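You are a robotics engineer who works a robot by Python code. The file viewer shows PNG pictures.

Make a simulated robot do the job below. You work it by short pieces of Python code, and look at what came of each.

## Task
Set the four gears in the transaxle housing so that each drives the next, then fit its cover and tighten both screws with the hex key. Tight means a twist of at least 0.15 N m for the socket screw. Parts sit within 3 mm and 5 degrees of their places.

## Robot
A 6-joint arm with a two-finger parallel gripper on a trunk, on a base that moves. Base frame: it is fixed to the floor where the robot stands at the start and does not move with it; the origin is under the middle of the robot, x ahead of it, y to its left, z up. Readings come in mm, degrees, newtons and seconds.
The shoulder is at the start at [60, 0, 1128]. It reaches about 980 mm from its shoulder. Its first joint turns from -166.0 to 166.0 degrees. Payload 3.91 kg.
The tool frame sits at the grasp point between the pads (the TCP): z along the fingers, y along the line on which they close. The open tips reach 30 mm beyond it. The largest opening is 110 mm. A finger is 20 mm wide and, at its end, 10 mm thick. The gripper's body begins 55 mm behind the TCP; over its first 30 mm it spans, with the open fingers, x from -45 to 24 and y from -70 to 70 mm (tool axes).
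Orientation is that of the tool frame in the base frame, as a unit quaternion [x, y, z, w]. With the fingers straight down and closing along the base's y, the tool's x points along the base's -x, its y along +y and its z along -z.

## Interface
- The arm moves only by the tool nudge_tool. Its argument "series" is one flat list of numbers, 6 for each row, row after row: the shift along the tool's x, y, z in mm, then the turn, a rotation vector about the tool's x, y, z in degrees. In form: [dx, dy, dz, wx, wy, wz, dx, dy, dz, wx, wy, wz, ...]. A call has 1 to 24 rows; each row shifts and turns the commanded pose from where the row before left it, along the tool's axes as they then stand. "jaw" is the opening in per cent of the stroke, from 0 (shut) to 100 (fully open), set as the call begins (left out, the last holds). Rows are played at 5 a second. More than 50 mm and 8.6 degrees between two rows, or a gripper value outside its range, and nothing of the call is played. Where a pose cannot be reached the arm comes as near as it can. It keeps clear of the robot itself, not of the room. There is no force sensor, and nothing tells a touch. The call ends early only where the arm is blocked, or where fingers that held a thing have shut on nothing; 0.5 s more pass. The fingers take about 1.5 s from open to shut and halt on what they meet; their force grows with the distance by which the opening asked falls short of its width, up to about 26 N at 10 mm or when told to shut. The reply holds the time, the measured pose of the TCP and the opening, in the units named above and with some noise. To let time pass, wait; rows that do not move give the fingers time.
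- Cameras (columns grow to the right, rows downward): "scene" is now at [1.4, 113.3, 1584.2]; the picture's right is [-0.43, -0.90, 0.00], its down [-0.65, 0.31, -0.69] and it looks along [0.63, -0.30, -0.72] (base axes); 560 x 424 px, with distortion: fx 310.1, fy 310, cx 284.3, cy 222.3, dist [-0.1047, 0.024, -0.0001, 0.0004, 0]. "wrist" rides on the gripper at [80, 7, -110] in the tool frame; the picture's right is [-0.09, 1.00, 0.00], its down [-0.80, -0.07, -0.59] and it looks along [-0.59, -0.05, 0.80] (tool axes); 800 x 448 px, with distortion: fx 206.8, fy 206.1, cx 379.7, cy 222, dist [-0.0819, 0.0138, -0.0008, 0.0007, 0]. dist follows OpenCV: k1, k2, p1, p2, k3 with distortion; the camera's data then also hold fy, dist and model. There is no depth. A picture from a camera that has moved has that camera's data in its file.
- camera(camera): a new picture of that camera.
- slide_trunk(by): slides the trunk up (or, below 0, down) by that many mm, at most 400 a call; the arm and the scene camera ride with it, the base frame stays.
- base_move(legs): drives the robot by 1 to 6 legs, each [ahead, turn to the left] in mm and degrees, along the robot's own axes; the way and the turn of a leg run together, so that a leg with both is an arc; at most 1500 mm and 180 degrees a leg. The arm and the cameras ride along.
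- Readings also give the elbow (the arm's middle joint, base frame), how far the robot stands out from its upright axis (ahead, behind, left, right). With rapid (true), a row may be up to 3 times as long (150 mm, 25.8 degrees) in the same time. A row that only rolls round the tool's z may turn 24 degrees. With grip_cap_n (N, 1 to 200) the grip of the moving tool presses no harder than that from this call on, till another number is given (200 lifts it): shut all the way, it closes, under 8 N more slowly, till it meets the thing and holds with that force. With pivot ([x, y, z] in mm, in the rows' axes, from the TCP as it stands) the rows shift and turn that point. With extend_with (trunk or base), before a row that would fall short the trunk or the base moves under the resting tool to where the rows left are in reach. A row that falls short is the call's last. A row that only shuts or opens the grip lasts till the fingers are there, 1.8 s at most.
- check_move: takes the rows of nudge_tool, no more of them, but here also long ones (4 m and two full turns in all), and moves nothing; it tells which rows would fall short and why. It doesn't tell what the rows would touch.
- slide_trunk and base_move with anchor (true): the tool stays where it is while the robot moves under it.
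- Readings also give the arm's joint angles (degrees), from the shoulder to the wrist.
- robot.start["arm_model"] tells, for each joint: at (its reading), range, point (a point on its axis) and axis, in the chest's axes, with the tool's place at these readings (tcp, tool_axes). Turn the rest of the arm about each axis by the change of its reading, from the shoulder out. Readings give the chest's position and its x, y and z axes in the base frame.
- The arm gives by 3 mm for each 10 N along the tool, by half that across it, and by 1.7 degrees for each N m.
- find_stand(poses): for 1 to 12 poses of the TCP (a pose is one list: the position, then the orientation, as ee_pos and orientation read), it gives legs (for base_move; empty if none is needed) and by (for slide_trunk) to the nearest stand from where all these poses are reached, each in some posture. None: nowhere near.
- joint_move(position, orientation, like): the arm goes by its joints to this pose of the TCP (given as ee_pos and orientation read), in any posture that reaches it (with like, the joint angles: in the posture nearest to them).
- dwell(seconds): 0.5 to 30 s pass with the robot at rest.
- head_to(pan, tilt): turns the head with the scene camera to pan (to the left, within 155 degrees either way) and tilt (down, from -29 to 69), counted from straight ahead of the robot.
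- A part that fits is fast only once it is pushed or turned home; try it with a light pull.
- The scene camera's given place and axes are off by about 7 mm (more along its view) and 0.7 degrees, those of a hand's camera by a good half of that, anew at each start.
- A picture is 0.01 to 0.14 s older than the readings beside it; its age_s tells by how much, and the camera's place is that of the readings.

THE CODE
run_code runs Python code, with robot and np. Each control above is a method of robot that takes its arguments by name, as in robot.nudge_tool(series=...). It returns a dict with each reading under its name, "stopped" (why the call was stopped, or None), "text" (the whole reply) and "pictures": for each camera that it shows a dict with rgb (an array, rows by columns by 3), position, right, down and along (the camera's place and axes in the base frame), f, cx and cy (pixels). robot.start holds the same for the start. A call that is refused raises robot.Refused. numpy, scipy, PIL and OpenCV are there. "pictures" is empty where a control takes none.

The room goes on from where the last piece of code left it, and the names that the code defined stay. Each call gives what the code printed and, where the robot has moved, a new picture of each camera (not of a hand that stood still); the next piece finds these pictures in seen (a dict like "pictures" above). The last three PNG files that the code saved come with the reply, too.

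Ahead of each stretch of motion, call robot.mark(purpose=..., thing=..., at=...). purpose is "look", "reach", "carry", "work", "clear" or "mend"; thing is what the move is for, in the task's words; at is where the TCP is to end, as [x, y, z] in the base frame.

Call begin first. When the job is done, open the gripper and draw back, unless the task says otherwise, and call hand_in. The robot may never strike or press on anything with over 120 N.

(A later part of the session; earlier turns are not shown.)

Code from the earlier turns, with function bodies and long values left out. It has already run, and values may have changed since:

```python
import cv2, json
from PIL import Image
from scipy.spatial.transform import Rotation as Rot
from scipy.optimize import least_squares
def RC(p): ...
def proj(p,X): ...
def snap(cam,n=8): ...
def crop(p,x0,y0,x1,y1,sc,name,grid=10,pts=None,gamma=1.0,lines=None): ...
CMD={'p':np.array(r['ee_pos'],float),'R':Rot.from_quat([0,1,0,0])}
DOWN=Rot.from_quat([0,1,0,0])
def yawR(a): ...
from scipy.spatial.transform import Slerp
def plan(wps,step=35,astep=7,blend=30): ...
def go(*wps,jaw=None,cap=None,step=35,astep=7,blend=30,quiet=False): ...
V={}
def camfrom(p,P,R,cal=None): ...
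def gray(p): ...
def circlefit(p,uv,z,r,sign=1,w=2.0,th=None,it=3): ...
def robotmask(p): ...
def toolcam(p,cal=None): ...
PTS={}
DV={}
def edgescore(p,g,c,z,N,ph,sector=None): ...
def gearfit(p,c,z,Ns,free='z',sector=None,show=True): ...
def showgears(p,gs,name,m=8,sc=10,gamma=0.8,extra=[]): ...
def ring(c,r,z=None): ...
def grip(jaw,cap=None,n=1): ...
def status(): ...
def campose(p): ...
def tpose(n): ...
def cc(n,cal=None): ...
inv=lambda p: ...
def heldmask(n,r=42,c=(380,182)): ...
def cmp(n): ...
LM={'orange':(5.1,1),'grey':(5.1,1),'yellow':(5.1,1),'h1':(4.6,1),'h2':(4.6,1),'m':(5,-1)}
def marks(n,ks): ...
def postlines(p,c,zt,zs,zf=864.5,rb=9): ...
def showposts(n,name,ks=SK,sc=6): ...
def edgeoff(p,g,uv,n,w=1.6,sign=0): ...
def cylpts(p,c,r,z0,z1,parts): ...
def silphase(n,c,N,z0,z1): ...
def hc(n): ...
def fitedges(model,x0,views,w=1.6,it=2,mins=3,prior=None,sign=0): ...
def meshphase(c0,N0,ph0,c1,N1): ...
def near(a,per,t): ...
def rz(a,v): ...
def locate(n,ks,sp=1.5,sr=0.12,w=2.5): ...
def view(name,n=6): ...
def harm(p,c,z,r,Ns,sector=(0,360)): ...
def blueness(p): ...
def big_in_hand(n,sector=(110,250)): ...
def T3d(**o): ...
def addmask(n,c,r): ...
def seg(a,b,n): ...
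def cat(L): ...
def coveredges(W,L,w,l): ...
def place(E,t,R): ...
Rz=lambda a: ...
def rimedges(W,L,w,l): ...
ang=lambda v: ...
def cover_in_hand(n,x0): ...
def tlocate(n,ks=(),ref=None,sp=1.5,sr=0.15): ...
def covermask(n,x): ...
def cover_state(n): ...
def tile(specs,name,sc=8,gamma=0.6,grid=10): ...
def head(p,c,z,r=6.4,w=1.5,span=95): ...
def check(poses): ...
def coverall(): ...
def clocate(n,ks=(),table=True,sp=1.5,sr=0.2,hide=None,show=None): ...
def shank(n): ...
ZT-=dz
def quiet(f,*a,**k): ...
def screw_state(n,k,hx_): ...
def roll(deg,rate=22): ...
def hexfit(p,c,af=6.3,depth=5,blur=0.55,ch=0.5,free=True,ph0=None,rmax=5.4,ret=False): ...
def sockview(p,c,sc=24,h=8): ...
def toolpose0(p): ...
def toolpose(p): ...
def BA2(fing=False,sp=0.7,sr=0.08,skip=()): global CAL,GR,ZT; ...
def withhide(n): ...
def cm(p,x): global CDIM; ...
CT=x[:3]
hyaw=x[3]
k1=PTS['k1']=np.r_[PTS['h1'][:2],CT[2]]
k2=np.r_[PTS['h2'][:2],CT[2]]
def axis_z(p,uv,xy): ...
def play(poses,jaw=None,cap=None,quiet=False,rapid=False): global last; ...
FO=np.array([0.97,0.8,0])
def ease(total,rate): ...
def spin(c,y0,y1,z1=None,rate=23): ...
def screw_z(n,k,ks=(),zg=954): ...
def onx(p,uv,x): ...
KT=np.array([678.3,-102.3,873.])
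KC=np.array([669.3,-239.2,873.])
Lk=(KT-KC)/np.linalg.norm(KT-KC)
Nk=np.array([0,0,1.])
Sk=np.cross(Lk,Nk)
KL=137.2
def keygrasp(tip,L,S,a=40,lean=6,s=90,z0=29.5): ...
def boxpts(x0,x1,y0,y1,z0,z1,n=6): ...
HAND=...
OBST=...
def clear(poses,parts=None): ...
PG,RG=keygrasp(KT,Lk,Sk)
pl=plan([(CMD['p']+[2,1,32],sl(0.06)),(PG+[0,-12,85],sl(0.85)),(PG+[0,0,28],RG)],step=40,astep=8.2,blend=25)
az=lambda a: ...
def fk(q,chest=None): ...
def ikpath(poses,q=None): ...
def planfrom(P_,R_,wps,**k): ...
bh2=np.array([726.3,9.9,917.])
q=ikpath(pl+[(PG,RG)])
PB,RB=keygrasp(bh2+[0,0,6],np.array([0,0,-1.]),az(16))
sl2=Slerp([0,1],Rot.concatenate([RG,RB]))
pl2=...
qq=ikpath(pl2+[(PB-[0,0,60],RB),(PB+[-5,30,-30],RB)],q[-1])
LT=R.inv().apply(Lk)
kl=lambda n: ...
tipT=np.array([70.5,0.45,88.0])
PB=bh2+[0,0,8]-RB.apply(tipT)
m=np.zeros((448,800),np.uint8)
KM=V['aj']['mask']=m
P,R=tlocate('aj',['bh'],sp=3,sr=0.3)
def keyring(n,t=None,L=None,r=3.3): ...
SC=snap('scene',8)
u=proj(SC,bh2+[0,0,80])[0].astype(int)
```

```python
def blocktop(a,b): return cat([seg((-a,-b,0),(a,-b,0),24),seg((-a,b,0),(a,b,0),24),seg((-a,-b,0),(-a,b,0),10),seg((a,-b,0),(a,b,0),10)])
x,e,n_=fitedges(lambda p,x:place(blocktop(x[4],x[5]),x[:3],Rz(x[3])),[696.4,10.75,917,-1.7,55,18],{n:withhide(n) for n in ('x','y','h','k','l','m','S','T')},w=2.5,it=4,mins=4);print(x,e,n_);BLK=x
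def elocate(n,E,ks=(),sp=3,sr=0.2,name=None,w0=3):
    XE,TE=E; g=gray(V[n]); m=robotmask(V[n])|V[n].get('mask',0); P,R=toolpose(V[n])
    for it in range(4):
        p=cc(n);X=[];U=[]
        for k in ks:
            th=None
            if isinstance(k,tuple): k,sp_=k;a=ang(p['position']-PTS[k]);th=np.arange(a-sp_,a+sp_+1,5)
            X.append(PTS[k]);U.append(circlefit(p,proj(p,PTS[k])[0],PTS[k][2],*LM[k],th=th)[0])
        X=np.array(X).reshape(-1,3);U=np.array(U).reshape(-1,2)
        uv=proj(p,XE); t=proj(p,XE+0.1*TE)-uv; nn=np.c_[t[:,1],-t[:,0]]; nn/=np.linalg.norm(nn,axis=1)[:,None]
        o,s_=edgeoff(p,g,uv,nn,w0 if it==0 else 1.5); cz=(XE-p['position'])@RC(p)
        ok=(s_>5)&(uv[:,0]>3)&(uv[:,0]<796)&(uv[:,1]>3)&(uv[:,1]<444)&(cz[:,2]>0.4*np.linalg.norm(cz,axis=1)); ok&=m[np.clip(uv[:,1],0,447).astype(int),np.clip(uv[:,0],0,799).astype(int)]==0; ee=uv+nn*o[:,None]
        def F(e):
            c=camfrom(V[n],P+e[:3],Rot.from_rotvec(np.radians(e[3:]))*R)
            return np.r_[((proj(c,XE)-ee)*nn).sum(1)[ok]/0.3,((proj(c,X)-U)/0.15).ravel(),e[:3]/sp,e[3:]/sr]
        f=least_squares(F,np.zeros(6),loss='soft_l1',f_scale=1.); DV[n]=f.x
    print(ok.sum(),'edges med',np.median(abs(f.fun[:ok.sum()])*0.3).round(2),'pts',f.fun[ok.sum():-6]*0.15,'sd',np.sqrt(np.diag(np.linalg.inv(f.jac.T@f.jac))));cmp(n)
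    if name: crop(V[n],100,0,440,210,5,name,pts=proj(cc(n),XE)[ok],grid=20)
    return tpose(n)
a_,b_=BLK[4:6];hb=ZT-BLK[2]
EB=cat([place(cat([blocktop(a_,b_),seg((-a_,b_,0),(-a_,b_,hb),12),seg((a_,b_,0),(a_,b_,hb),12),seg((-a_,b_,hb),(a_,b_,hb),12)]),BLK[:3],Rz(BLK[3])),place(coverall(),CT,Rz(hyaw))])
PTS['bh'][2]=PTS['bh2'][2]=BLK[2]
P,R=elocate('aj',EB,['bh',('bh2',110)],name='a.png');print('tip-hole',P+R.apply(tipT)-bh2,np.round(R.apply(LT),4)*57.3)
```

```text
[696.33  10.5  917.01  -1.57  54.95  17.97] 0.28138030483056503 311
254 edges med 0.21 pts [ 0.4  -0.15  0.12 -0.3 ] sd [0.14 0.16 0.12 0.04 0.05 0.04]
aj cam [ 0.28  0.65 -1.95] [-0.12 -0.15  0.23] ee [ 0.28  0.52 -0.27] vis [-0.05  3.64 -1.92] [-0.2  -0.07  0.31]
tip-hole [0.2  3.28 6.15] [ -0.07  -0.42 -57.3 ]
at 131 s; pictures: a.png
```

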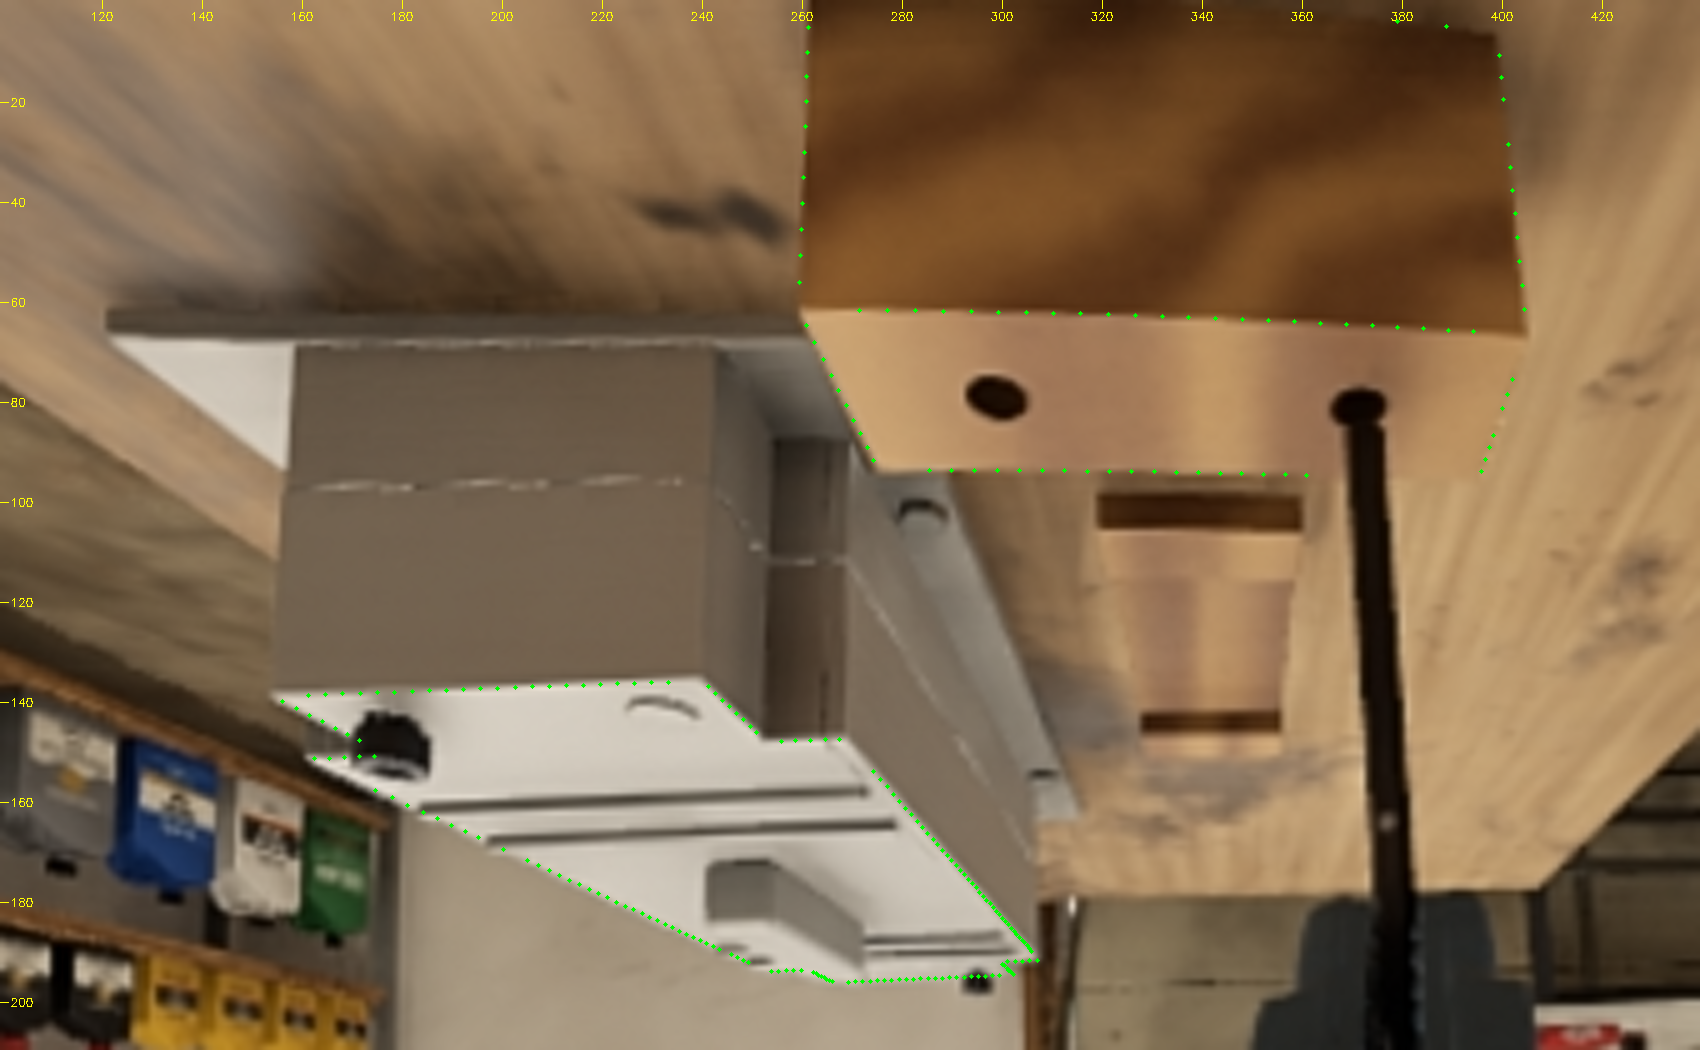

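```python
d=P+R.apply(tipT)-bh2
c0=CMD['p']-[d[0]+0.2,d[1],0]
play([(c0+[0,0.8,-1],RB)]+[(c0+[0,0,-z],RB) for z in (2.5,5,8.5,12)])
view('ak');V['ak']['mask']=KM;P,R=elocate('ak',EB,['bh']);d=P+R.apply(tipT)-bh2;print('tip-hole',d)
def speck(n):
    g=gray(V[n])[150:176,372:383];w=np.maximum(g[:,3:8]-np.median(g[:,3:8])-8,0)**2;return 150+(w.sum(1)*np.arange(26)).sum()/w.sum()
print([speck(n) for n in ('ai','aj','ak')])
tile([('aj',375,130,58),('ak',375,130,58),('ak',373,92,16)],'a.png',sc=12,gamma=0.7)
```

```text
t 132.1 cmd [ 721.62   28.31 1023.57] err [0.48 0.69 0.73] rot [-0.03 -0.1   0.16] open 5.5 q [-21.0, 35.4, 0.0, 108.5, -56.7, 64.3, 140.1]
249 edges med 0.3 pts [ 0.26 -0.27] sd [0.14 0.16 0.12 0.04 0.05 0.05]
ak cam [ 1.45  1.05 -0.69] [-0.02 -0.07  0.26] ee [0.48 0.69 0.73] vis [-0.52  3.97 -0.76] [-0.07 -0.04  0.42]
tip-hole [-0.68  0.59 -4.74]
[np.float64(164.05084065197073), np.float64(163.9431929639592), np.float64(163.95385423700122)]
at 132 s; pictures: scene, wrist, a.png
```

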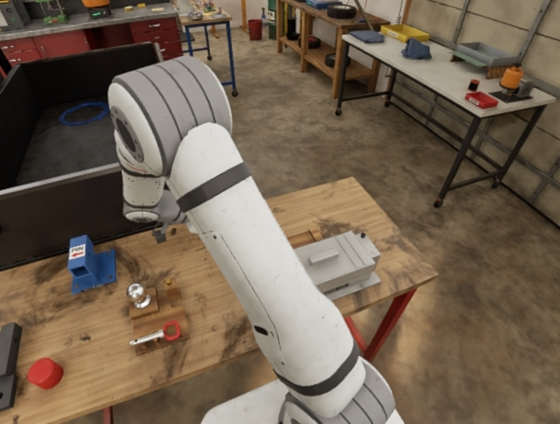

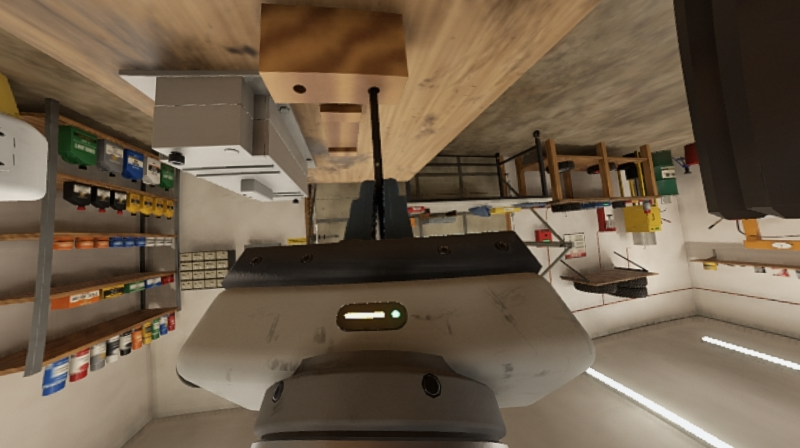

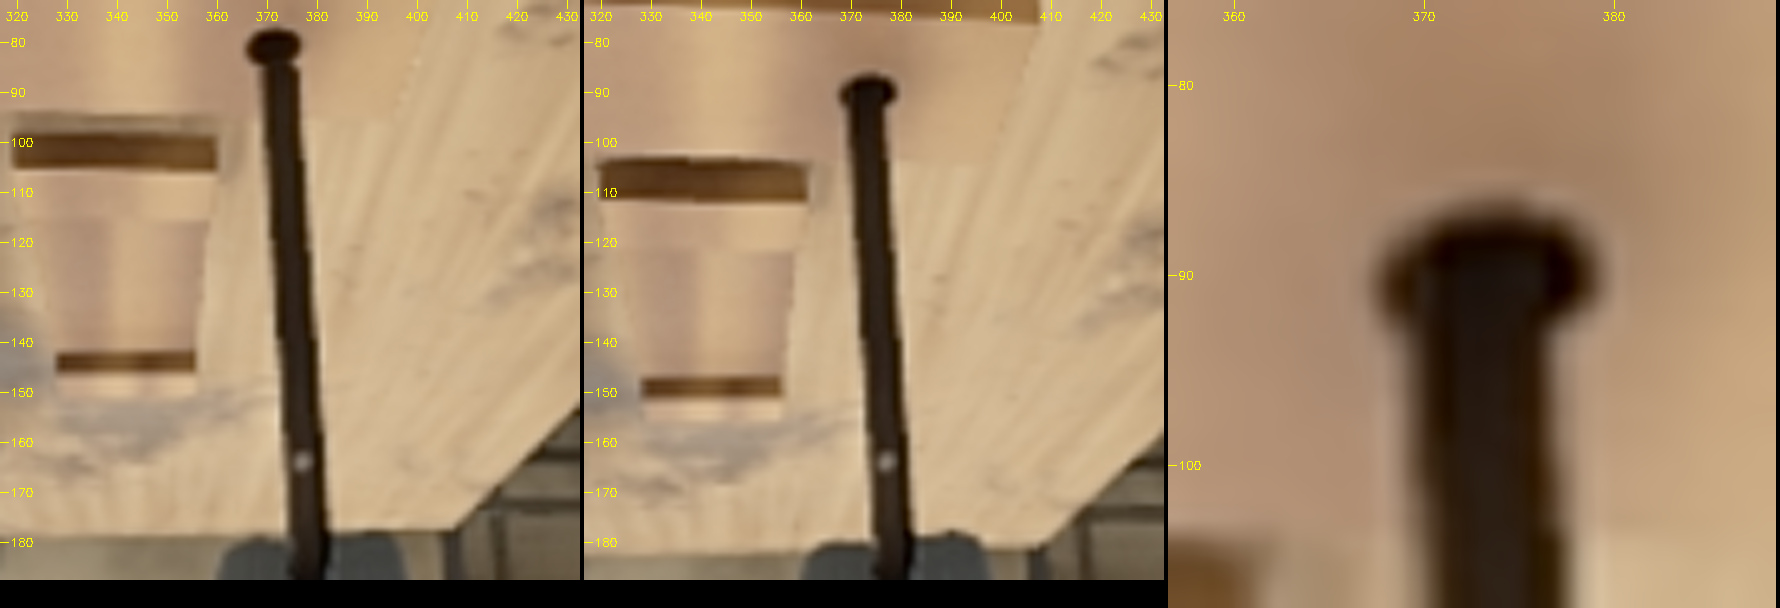

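```python
c0=CMD['p']+[0.3,-0.5,0]
play([(c0+[0,0,-51*z],RB) for z in ease(51,11)])
PB_in=CMD['p'].copy()
view('al');V['al']['mask']=KM;P,R=elocate('al',EB,['bh']);d=P+R.apply(tipT)-bh2;print('tip-hole',d,speck('al'))
robot.mark(purpose='clear',thing='hex key, standing in the screw block',at=list(PB_in+RB.apply([0,0,-45])))
grip(24)
view('am');V['am']['mask']=KM;P,R=elocate('am',EB,['bh']);print(speck('am'))
tile([('al',378,185,58),('am',378,185,58)],'a.png',sc=14,gamma=0.7)
OBST['keyL']=(bh2[:2],0,5,5,857,1003);OBST['keyS']=((bh2+az(16)*19)[:2],16,20,5,990,1003)
H2=dict(HAND);H2.pop('fing');H2['f1']=boxpts(-10,10,14,28,-55,33,12);H2['f2']=boxpts(-10,10,-26,-12,-55,33,12)
yk=16;RV=yawR(yk);sl3=Slerp([0,1],Rot.concatenate([RB,RV]))
tp=lambda X,R_:(np.array(X,float)-R_.apply([0,0,30]),R_)
wp_up=[(PB_in+RB.apply([0,0,-30]),RB),tp(bh2+[-7,40,85],sl3(0.35)),tp(bh2+[-3,22,104],sl3(0.7)),tp(bh2+[4,1,98],RV)]
pl3=plan(wp_up,step=30,astep=8.2,blend=18);print(len(pl3));clear(pl3,H2);print(ikpath(pl3)[::4])
```

```text
t 133.9 cmd [721.92  27.81 972.57] err [-0.62  1.19 -0.47] rot [-0.07 -0.07  0.24] open 5.5 q [-21.1, 40.9, 0.0, 108.9, -59.4, 61.1, 145.8]
215 edges med 0.29 pts [ 0.11 -0.23] sd [0.12 0.16 0.08 0.05 0.05 0.09]
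al cam [-0.44  1.28 -0.36] [ 0.02 -0.18  0.34] ee [-0.62  1.19 -0.47] vis [-1.62  4.27 -1.77] [-0.29 -0.03  0.46]
tip-hole [ -1.48  -0.03 -56.67] 163.96811048757533
t 134.6 cmd [721.92  27.81 972.57] err [-0.52  1.19 -0.67] rot [-0.07 -0.07  0.24] open 26.6 q [-21.1, 41.0, 0.0, 108.8, -59.4, 61.1, 145.8]
211 edges med 0.3 pts [ 0.12 -0.23] sd [0.12 0.17 0.08 0.06 0.05 0.1 ]
am cam [-0.33  1.38 -0.57] [ 0.02 -0.17  0.35] ee [-0.52  1.19 -0.67] vis [-1.48  4.24 -2.28] [-0.3   0.04  0.51]
169.79363542494087
16
[((7.0, 0), ('f1', 'keyL')), ((7.4, 0), ('f2', 'keyL')), ((10.1, 0), ('f1', 'keyS')), ((10.8, 13), ('f2', 'keyS')), ((17.3, 0), ('cam', 'misc'))]
[[-22.13  40.23 108.28 -57.72  62.35 144.79]
 [-22.28  30.31 114.21 -55.33  50.83 118.56]
 [-14.99  22.82 116.47 -39.5   37.57  71.18]
 [ -5.31  23.14 110.96  -9.27  40.11   9.82]]
at 135 s; pictures: scene, wrist, a.png
```

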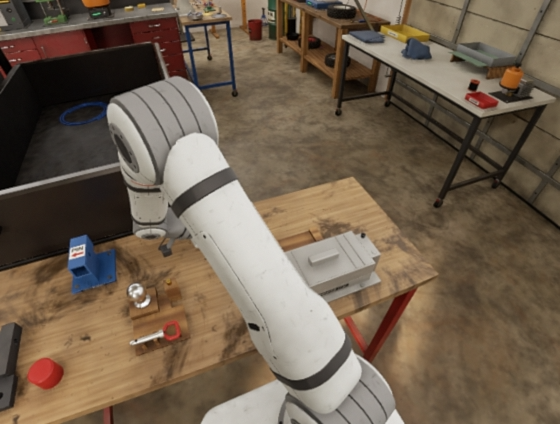

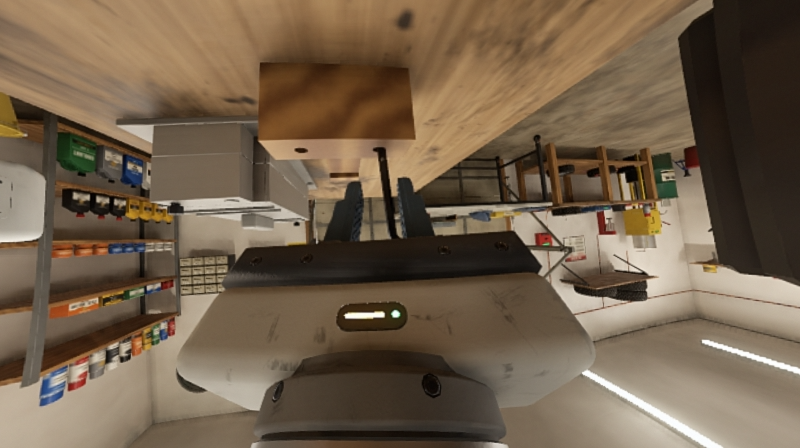

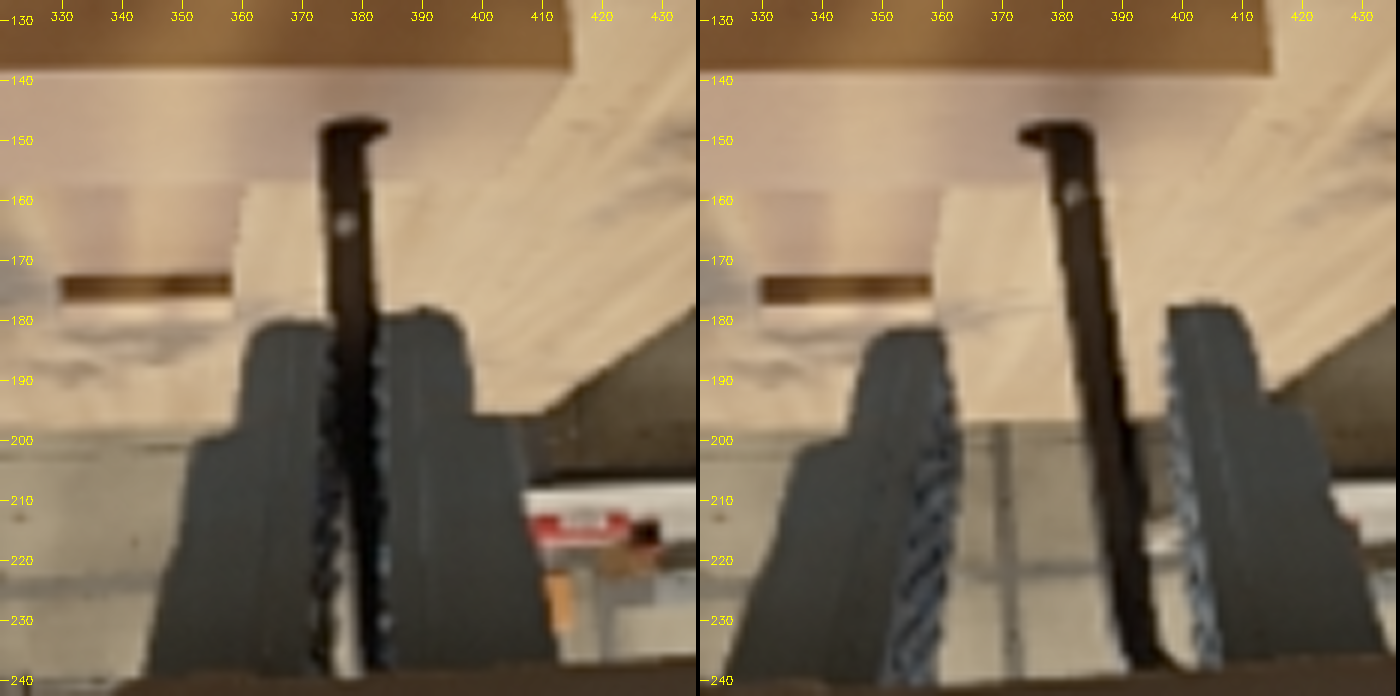

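```python
robot.mark(purpose='reach',thing='hex key, by its bend',at=[736,13,1008])
wp_up=[(PB_in+RB.apply([0,2,-30]),RB),tp(bh2+[-4,41,85],sl3(0.35)),tp(bh2+[2,24,103],sl3(0.7)),tp(bh2+[10,3,95],RV)]
go(*wp_up,step=30,astep=8.2,blend=18)
view('an',12);m=np.zeros((448,800),np.uint8);m[110:245,364:395]=1;KM2=V['an']['mask']=m
P,R=tlocate('an',['bh'])
crop(V['an'],330,125,430,235,9,'a.png',gamma=0.6)
SC=snap('scene',12);u=proj(SC,bh2+[0,0,80])[0].astype(int);crop(SC,u[0]-50,u[1]-45,u[0]+50,u[1]+45,9,'b.png')
```

```text
t 138.2 cmd [ 736.3    12.9  1042.01] err [-0.5   0.4   0.69] rot [-0.23 -0.03 -0.02] open 26.6 q [-1.5, 27.4, 0.0, 104.4, -0.2, 48.2, -14.3]
203 pts rms px 0.06 sd [0.12 0.1  0.19 0.03 0.04 0.01]
an cam [-0.8   0.53  0.25] [-0.13  0.07 -0.03] ee [-0.5   0.4   0.69] vis [-0.59  0.8   0.4 ] [-0.02 -0.07 -0.04]
at 138 s; pictures: scene, wrist, a.png, b.png
```

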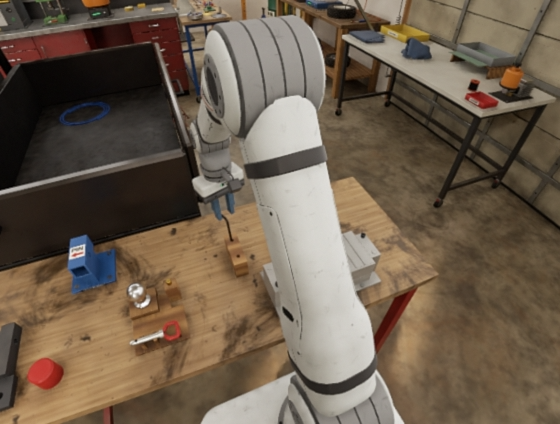

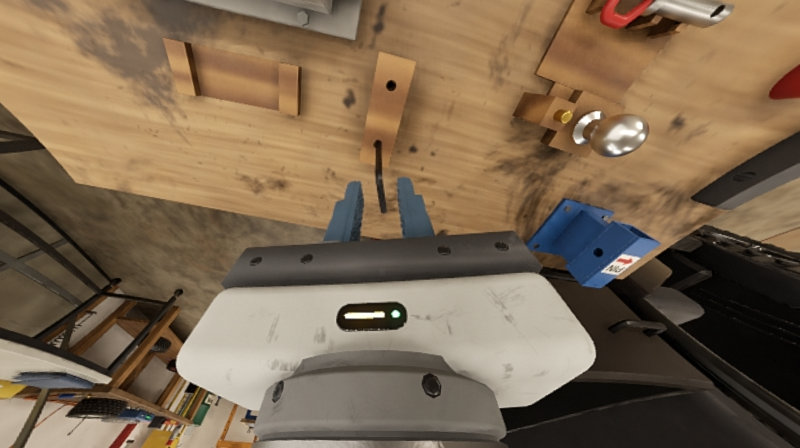

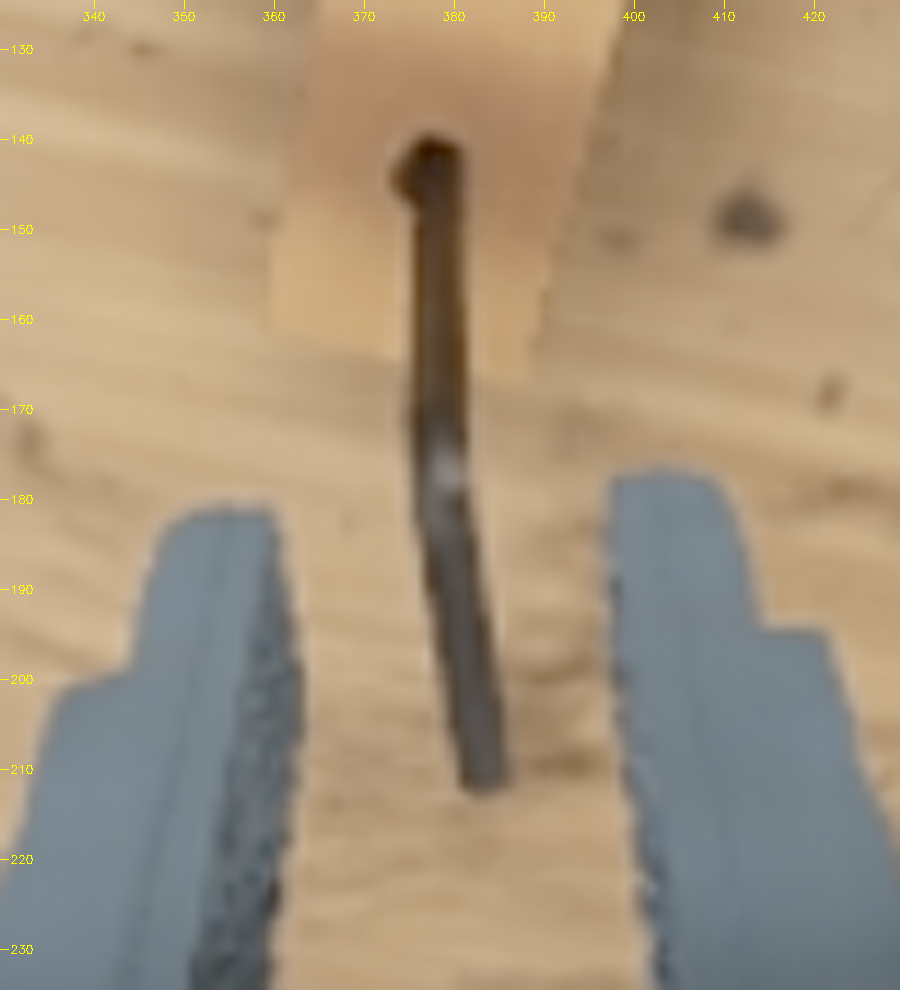

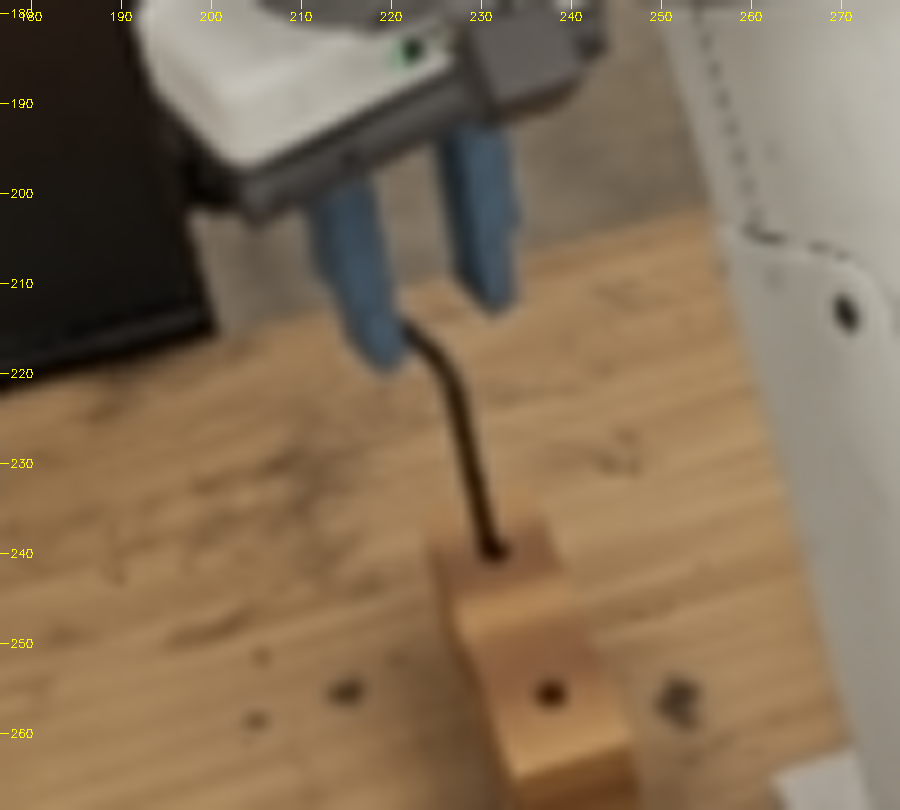

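```python
def keycl(z0=0):
    C_=[];T_=[]
    for z in np.linspace(z0+1,KL-10,40): C_.append((0,0,z));T_.append((0,0,1))
    for a in np.radians([20,45,70]): C_.append((10-10*np.cos(a),0,KL-10+10*np.sin(a)));T_.append((np.sin(a),0,np.cos(a)))
    for x in np.linspace(11,35,16): C_.append((x,0,KL));T_.append((1,0,0))
    return np.array(C_),np.array(T_,float)
def keysil(p,t,R,z0=0,rr=3.4,end=True):
    C_,T_=keycl(z0);U=np.cross([0,1,0],T_);a=np.radians(60*np.arange(6))
    O=rr*(U[:,None]*np.cos(a)[None,:,None]+np.array([0,1,0])*np.sin(a)[None,:,None]);o=R.inv().apply(p['position']-t)
    n=np.cross(T_,C_-o);sc=(O*n[:,None]).sum(2);i=np.arange(len(C_));O1=O[i,sc.argmax(1)];O2=O[i,sc.argmin(1)]
    X=np.vstack([C_+O1,C_+O2]);T=np.vstack([T_,T_]);W=np.vstack([n,-n]);W/=np.linalg.norm(W,axis=1)[:,None]
    if end and o[2]>KL+30:
        X=np.vstack([X]+[[(37,y,KL+2.95) for y in np.linspace(-1,1,6)]]);T=np.vstack([T]+[[0,1,0]]*6);W=np.vstack([W]+[[1,0,0]]*6)
    return R.apply(X)+t,R.apply(T),R.apply(W)
def keyR(x): return Rot.from_rotvec(np.radians([x[3],x[4],0]))*Rz(x[5])
def kview(n):
    p=cc(n);m=np.zeros((448,800),np.uint8);m[236:]=1;p['hide']=m;return p
x0=np.r_[bh2[:2]+[-1.7,-0.5],857.6,-1,3.2,22]
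x,e,n_=fitedges(lambda p,x:keysil(p,x[:3],keyR(x),72),x0,{n:kview(n) for n in ('am','an')},w=3,it=5,sign=1,prior=[2,2,0.3,2,2,10]);print(x,e,n_)
KX=x;Rk=keyR(x);print('at hole top',x[:3]+Rk.apply([0,0,59.5])-bh2,'bottom',x[:2]-bh2[:2])
def kl(n,t,R,z0=0): 
    p=cc(n) if isinstance(n,str) else n;X=keysil(p,t,R,z0,end=False)[0];h=len(X)//2;return [proj(p,X[:h]),proj(p,X[h:])]
tile([('am',385,192,50,kl('am',x[:3],Rk,60)),('an',380,177,45,kl('an',x[:3],Rk,60))],'a.png',sc=16)
```

```text
[724.97   9.38 856.72  -1.44   3.26  17.82] 0.19732183246766977 216
at hole top [ 2.05  0.97 -0.91] bottom [-1.33 -0.52]
at 138 s; pictures: a.png
```

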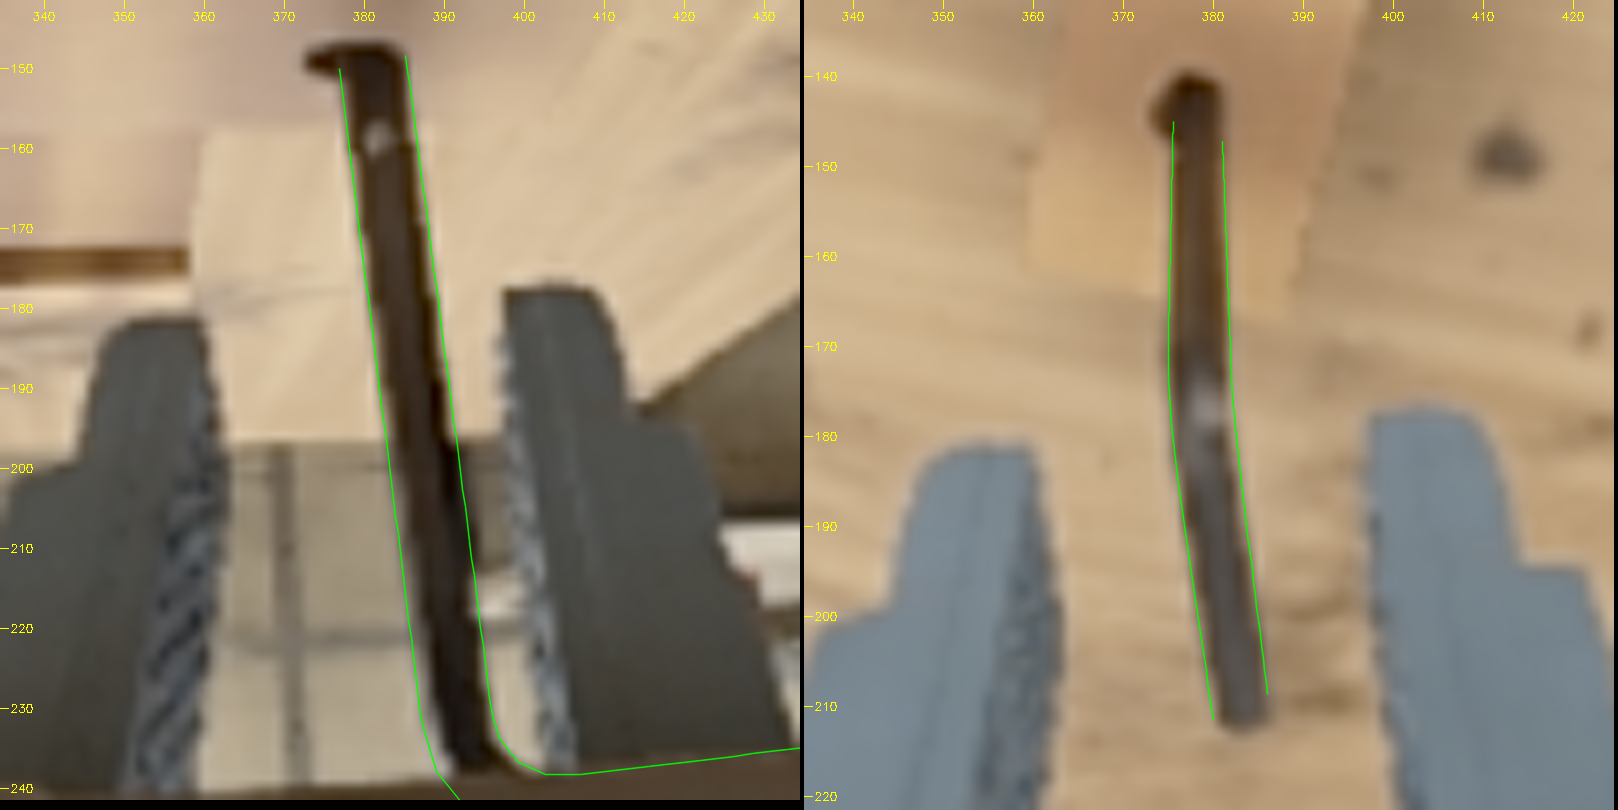

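```python
corner=KX[:3]+Rk.apply([0,0,KL]);KL=136.5;KX[:3]=corner-Rk.apply([0,0,KL])
RH=Rk*DOWN;PH=corner-RH.apply([4.5,0.8,6]);print(PH)
go((PH+[0.5,-0.6,-0.4],RH),step=14,astep=2)
view('ao',12);V['ao']['mask']=KM2;P,R=tlocate('ao',['bh'])
print('corner in tool',R.inv().apply(corner-P),'tip',R.inv().apply(KX[:3]-P))
grip(0)
view('ap',12);V['ap']['mask']=KM2;P,R=tlocate('ap',['bh'])
print('corner in tool',R.inv().apply(corner-P),'tip',R.inv().apply(KX[:3]-P))
tile([('ao',380,190,50,kl('ao',KX[:3],Rk,60)),('ap',380,190,50,kl('ap',KX[:3],Rk,60))],'a.png',sc=16)
```

```text
[737.63  13.59 999.37]
t 139.5 cmd [738.13  12.99 998.97] err [-1.63  0.21  0.23] rot [ 0.   -0.    0.03] open 26.6 q [-2.0, 32.6, 0.0, 103.5, -1.9, 47.1, -14.6]
177 pts rms px 0.08 sd [0.09 0.07 0.16 0.03 0.03 0.01]
ao cam [-1.76 -0.13 -1.45] [-0.    0.02  0.06] ee [-1.63  0.21  0.23] vis [-1.41  0.66  0.64] [ 0.   -0.07  0.15]
corner in tool [3.64 0.47 6.18] tip [  3.81   0.54 142.68]
t 140.5 cmd [738.13  12.99 998.97] err [-1.63  0.01  0.23] rot [ 0.   -0.    0.03] open 5.7 q [-2.0, 32.6, 0.0, 103.5, -1.9, 47.1, -14.6]
186 pts rms px 0.08 sd [0.09 0.07 0.15 0.03 0.03 0.01]
ap cam [-1.82 -0.32 -1.43] [0.01 0.   0.05] ee [-1.63  0.01  0.23] vis [-1.4   0.36 -0.16] [ 0.01 -0.08  0.13]
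corner in tool [3.61 0.76 5.38] tip [  3.81   0.83 141.88]
at 141 s; pictures: scene, wrist, a.png
```

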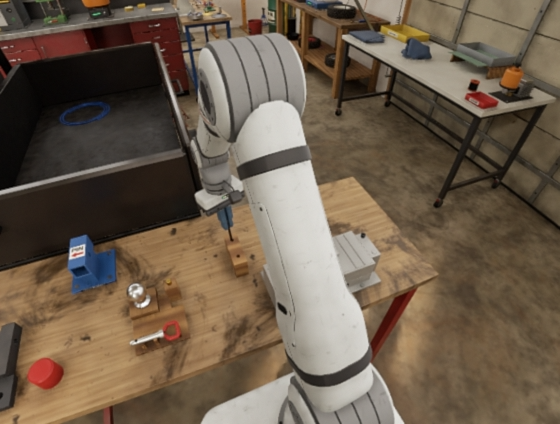

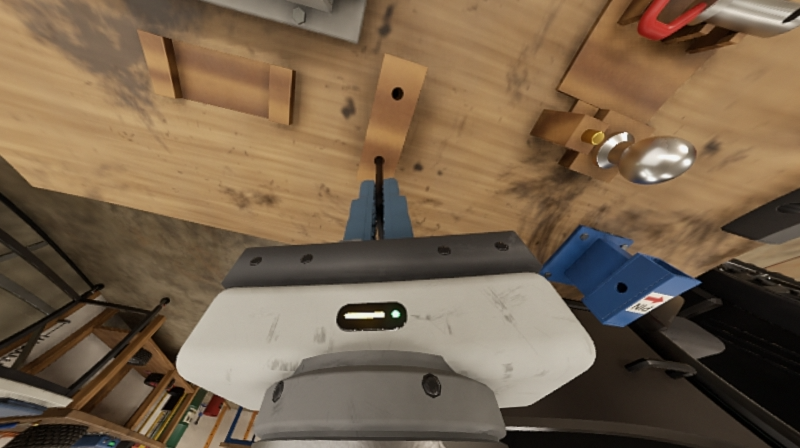

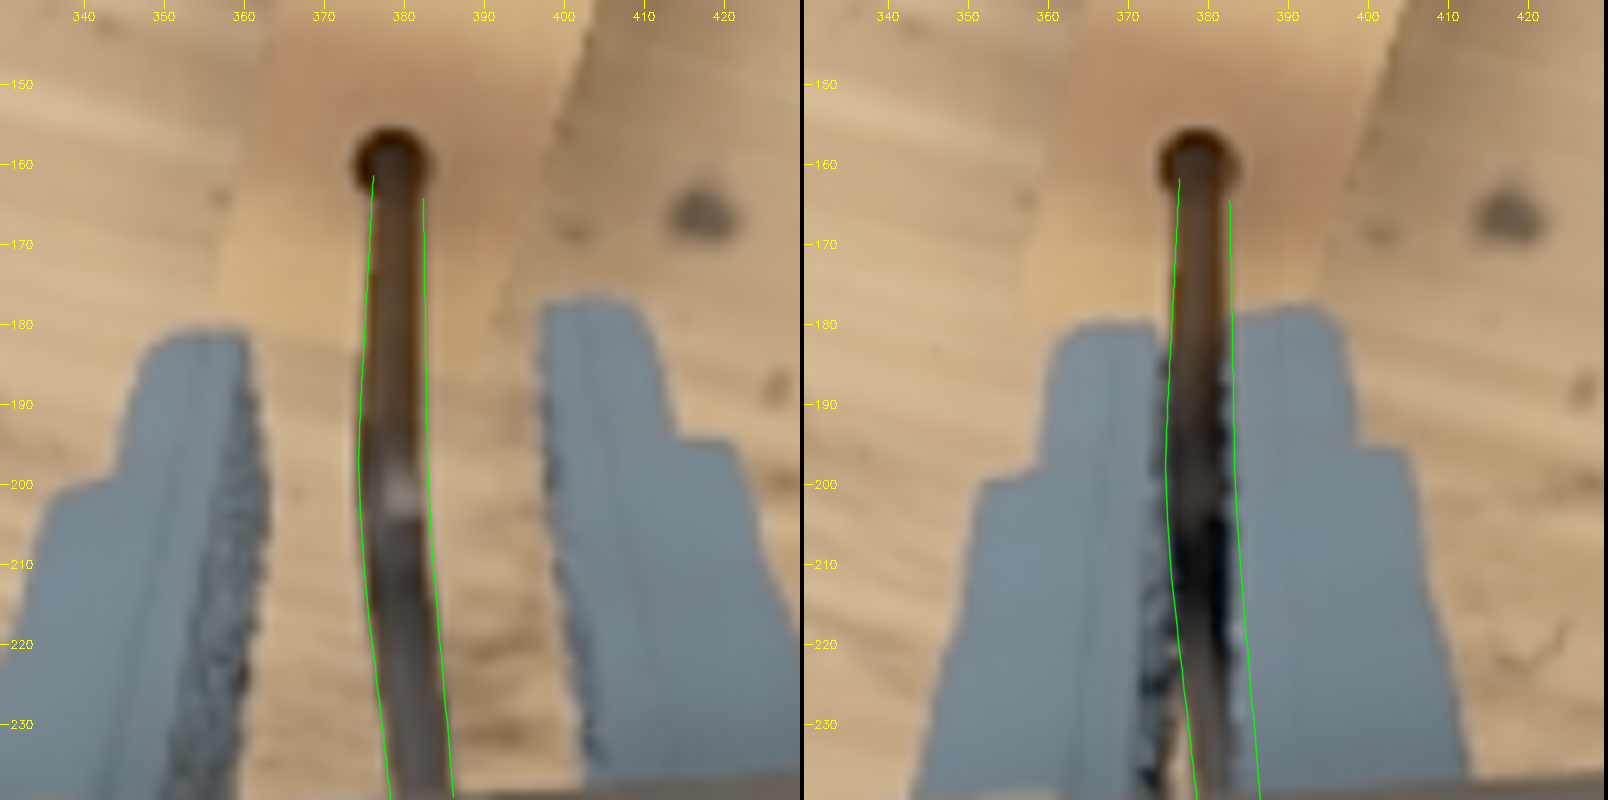

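```python
def sv(n,k,z):
    p=cc(n);c=hexfit(p,np.r_[k[:2],z]);c=hexfit(p,c[0]);print(n,c);o=np.stack([sockview(p,c[0])]*3,-1).copy();cv2.putText(o,n,(5,25),0,0.8,(255,0,0),2);return o
Image.fromarray(np.vstack([np.hstack([sv('u',k1,954),sv('v',k1,953.3),sv('w',k1,953.4),sv('ag',k1,952.8)]),np.hstack([sv('ae',k2,954.1),sv('af',k2,953.6),sv('ah',k2,953.6),sv('ai',k2,953.6)])])).save('a.png')
tile([('ah',194,428,20),('ai',194,428,20),('x',53,249,10)],'b.png',sc=12)
```

```text
u (array([526.52, -44.16, 954.  ]), np.float64(7.0), np.float64(5.33), np.float64(6.18))
v (array([526.72, -43.76, 953.3 ]), np.float64(54.1), np.float64(5.77), np.float64(6.3))
w (array([526.85, -44.02, 953.4 ]), np.float64(5.0), np.float64(6.87), np.float64(7.17))
ag (array([526.69, -43.61, 952.8 ]), np.float64(36.2), np.float64(8.6), np.float64(11.13))
ae (array([ 573.34, -315.43,  954.1 ]), np.float64(41.4), np.float64(3.34), np.float64(4.66))
af (array([ 573.52, -314.94,  953.6 ]), np.float64(52.9), np.float64(6.15), np.float64(7.63))
Traceback (most recent call last):
  File "code79", line 3, in <module>
    Image.fromarray(np.vstack([np.hstack([sv('u',k1,954),sv('v',k1,953.3),sv('w',k1,953.4),sv('ag',k1,952.8)]),np.hstack([sv('ae',k2,954.1),sv('af',k2,953.6),sv('ah',k2,953.6),sv('ai',k2,953.6)])])).save('a.png')
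                                                                                                                                                              ~~^^^^^^^^^^^^^^^
  File "code79", line 2, in sv
    p=cc(n);c=hexfit(p,np.r_[k[:2],z]);c=hexfit(p,c[0]);print(n,c);o=np.stack([sockview(p,c[0])]*3,-1).copy();cv2.putText(o,n,(5,25),0,0.8,(255,0,0),2);return o
              ~~~~~~^^^^^^^^^^^^^^^^^^
  File "code55", line 21, in hexfit
    x=np.array([0,0,ph]);f=minimize(res,x,method='Nelder-Mead',options=dict(initial_simplex=x+np.vstack([np.zeros(3),np.diag([.3,.3,5])]),xatol=0.03,fatol=0.003,maxfev=90));best.append((f.fun,f.x))
                           ~~~~~~~~^^^^^^^^^^^^^^^^^^^^^^^^^^^^^^^^^^^^^^^^^^^^^^^^^^^^^^^^^^^^^^^^^^^^^^^^^^^^^^^^^^^^^^^^^^^^^^^^^^^^^^^^^^^^^^^^^^^^^^^^^^^^^^^^^^^^^^^^^
  File "code55", line 16, in res
    M=np.vstack([Bm,Rg]);b=np.r_[g[ok],np.zeros(13)]; w=np.linalg.lstsq(M,b,rcond=None)[0]
                                 ~^^^^
IndexError: boolean index did not match indexed array along axis 0; size of axis is 28 but size of corresponding boolean axis is 37
at 141 s; pictures: none, as the robot has not moved
```

```python
def sv(n,k,z):
    o=np.stack([sockview(cc(n),np.r_[k[:2],z])]*3,-1).copy();cv2.putText(o,n,(5,25),0,0.8,(255,0,0),2);return o
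Image.fromarray(np.vstack([np.hstack([sv('u',k1,954),sv('v',k1,953.3),sv('w',k1,953.4),sv('ag',k1,952.8)]),np.hstack([sv('ae',k2,954.1),sv('af',k2,953.6),sv('ah',k2,953.6),sv('ai',k2,953.6)])])).save('a.png')
tile([('ah',194,428,20),('ai',194,428,20),('x',53,249,10)],'b.png',sc=12)
```

```text
at 141 s; pictures: a.png, b.png
```

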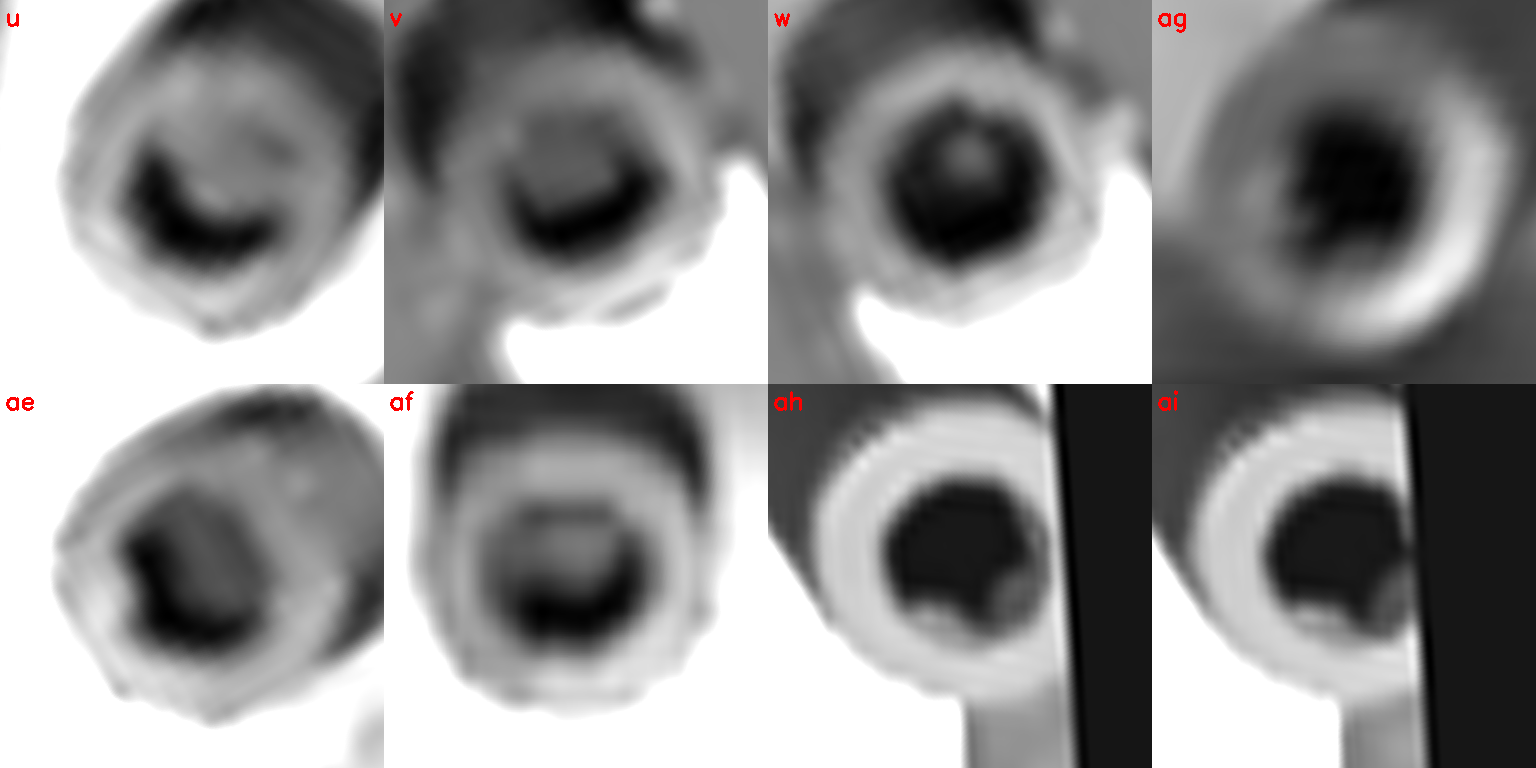

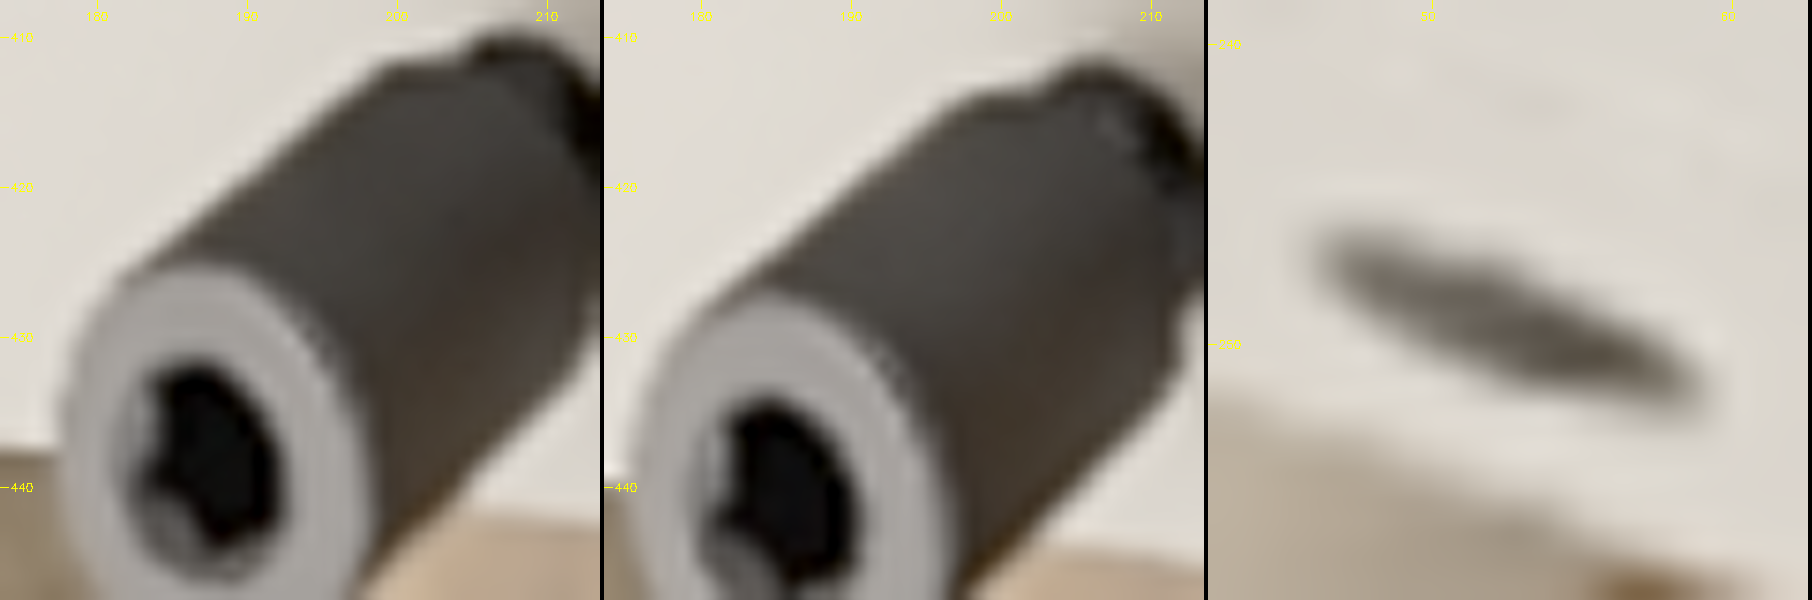

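```python
TIP=np.array([3.8,0.5,142.2])
def kp(X,yaw): R_=yawR(yaw);return np.array(X,float)-R_.apply(TIP),R_
h1z=953.1;y0=126
robot.mark(purpose='carry',thing='hex key, to the first socket screw',at=list(kp(np.r_[k1[:2],h1z-4],y0)[0]))
t0=CMD['p']+CMD['R'].apply(TIP);RU=yawR(KX[5]);sl4=Slerp([0,1],Rot.concatenate([CMD['R'],RU]));top=np.r_[bh2[:2]+[1.3,-0.4],0]
lift=[]
for z,f_ in ((6,0.25),(18,0.6),(33,0.9),(49,1),(65,1)):
    R_=sl4(f_);lift.append((np.r_[t0[:2]+(top[:2]-t0[:2])*f_,t0[2]+z]-R_.apply(TIP),R_))
pl=planfrom(*lift[-1],[kp([722,9,965],KX[5]+10),kp(np.r_[k1[:2]+[24,3],h1z+18],y0-4),kp(np.r_[k1[:2]+[14,0],h1z+7],y0)],step=35,astep=8.2,blend=20)
clear(pl,{'tip':TIP[None]})
play(lift+pl)
view('aq',16);V['aq']['mask']=KM2;P,R=clocate('aq',sr=0.15);print(P+R.apply(TIP)-np.r_[k1[:2],h1z])
def tiphex(n,t=None,r=3.4):
    t=TIP if t is None else t;a=np.radians(60*np.arange(7));return proj(toolcam(V[n]),t+r*np.c_[np.cos(a),np.sin(a),0*a])
def showtip(n,k,z): return (n,379,141,22,[tiphex(n),proj(cc(n),ring(k,6.5,z)),proj(cc(n),ring(k,6.5,z-8))])
tile([showtip('aq',k1,h1z),('aq',379,141,22)],'a.png',sc=16)
```

```text
[((-4.3, 0), ('tip', 'keyL')), ((9.7, 14), ('tip', 's1')), ((18.1, 14), ('tip', 'lugs')), ((20.7, 0), ('tip', 'block')), ((23.3, 14), ('tip', 'cover')), ((29.2, 1), ('tip', 'keyS'))]
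t 145.1 cmd [ 538.91  -40.27 1102.3 ] err [-1.31 -0.23  0.4 ] rot [-0.15 -0.05 -0.  ] open 5.7 q [7.0, -2.0, 0.0, 134.3, -0.2, 47.6, -132.9]
82 edges med 0.1 31 pts med 0.12
aq cam [1.16 0.76 0.23] [-0.24  0.02 -0.07] ee [-1.31 -0.23  0.4 ] vis [-0.7  -0.15  0.17] [-0.1  -0.07  0.03]
[13.47 -0.38  7.18]
at 145 s; pictures: scene, wrist, a.png
```

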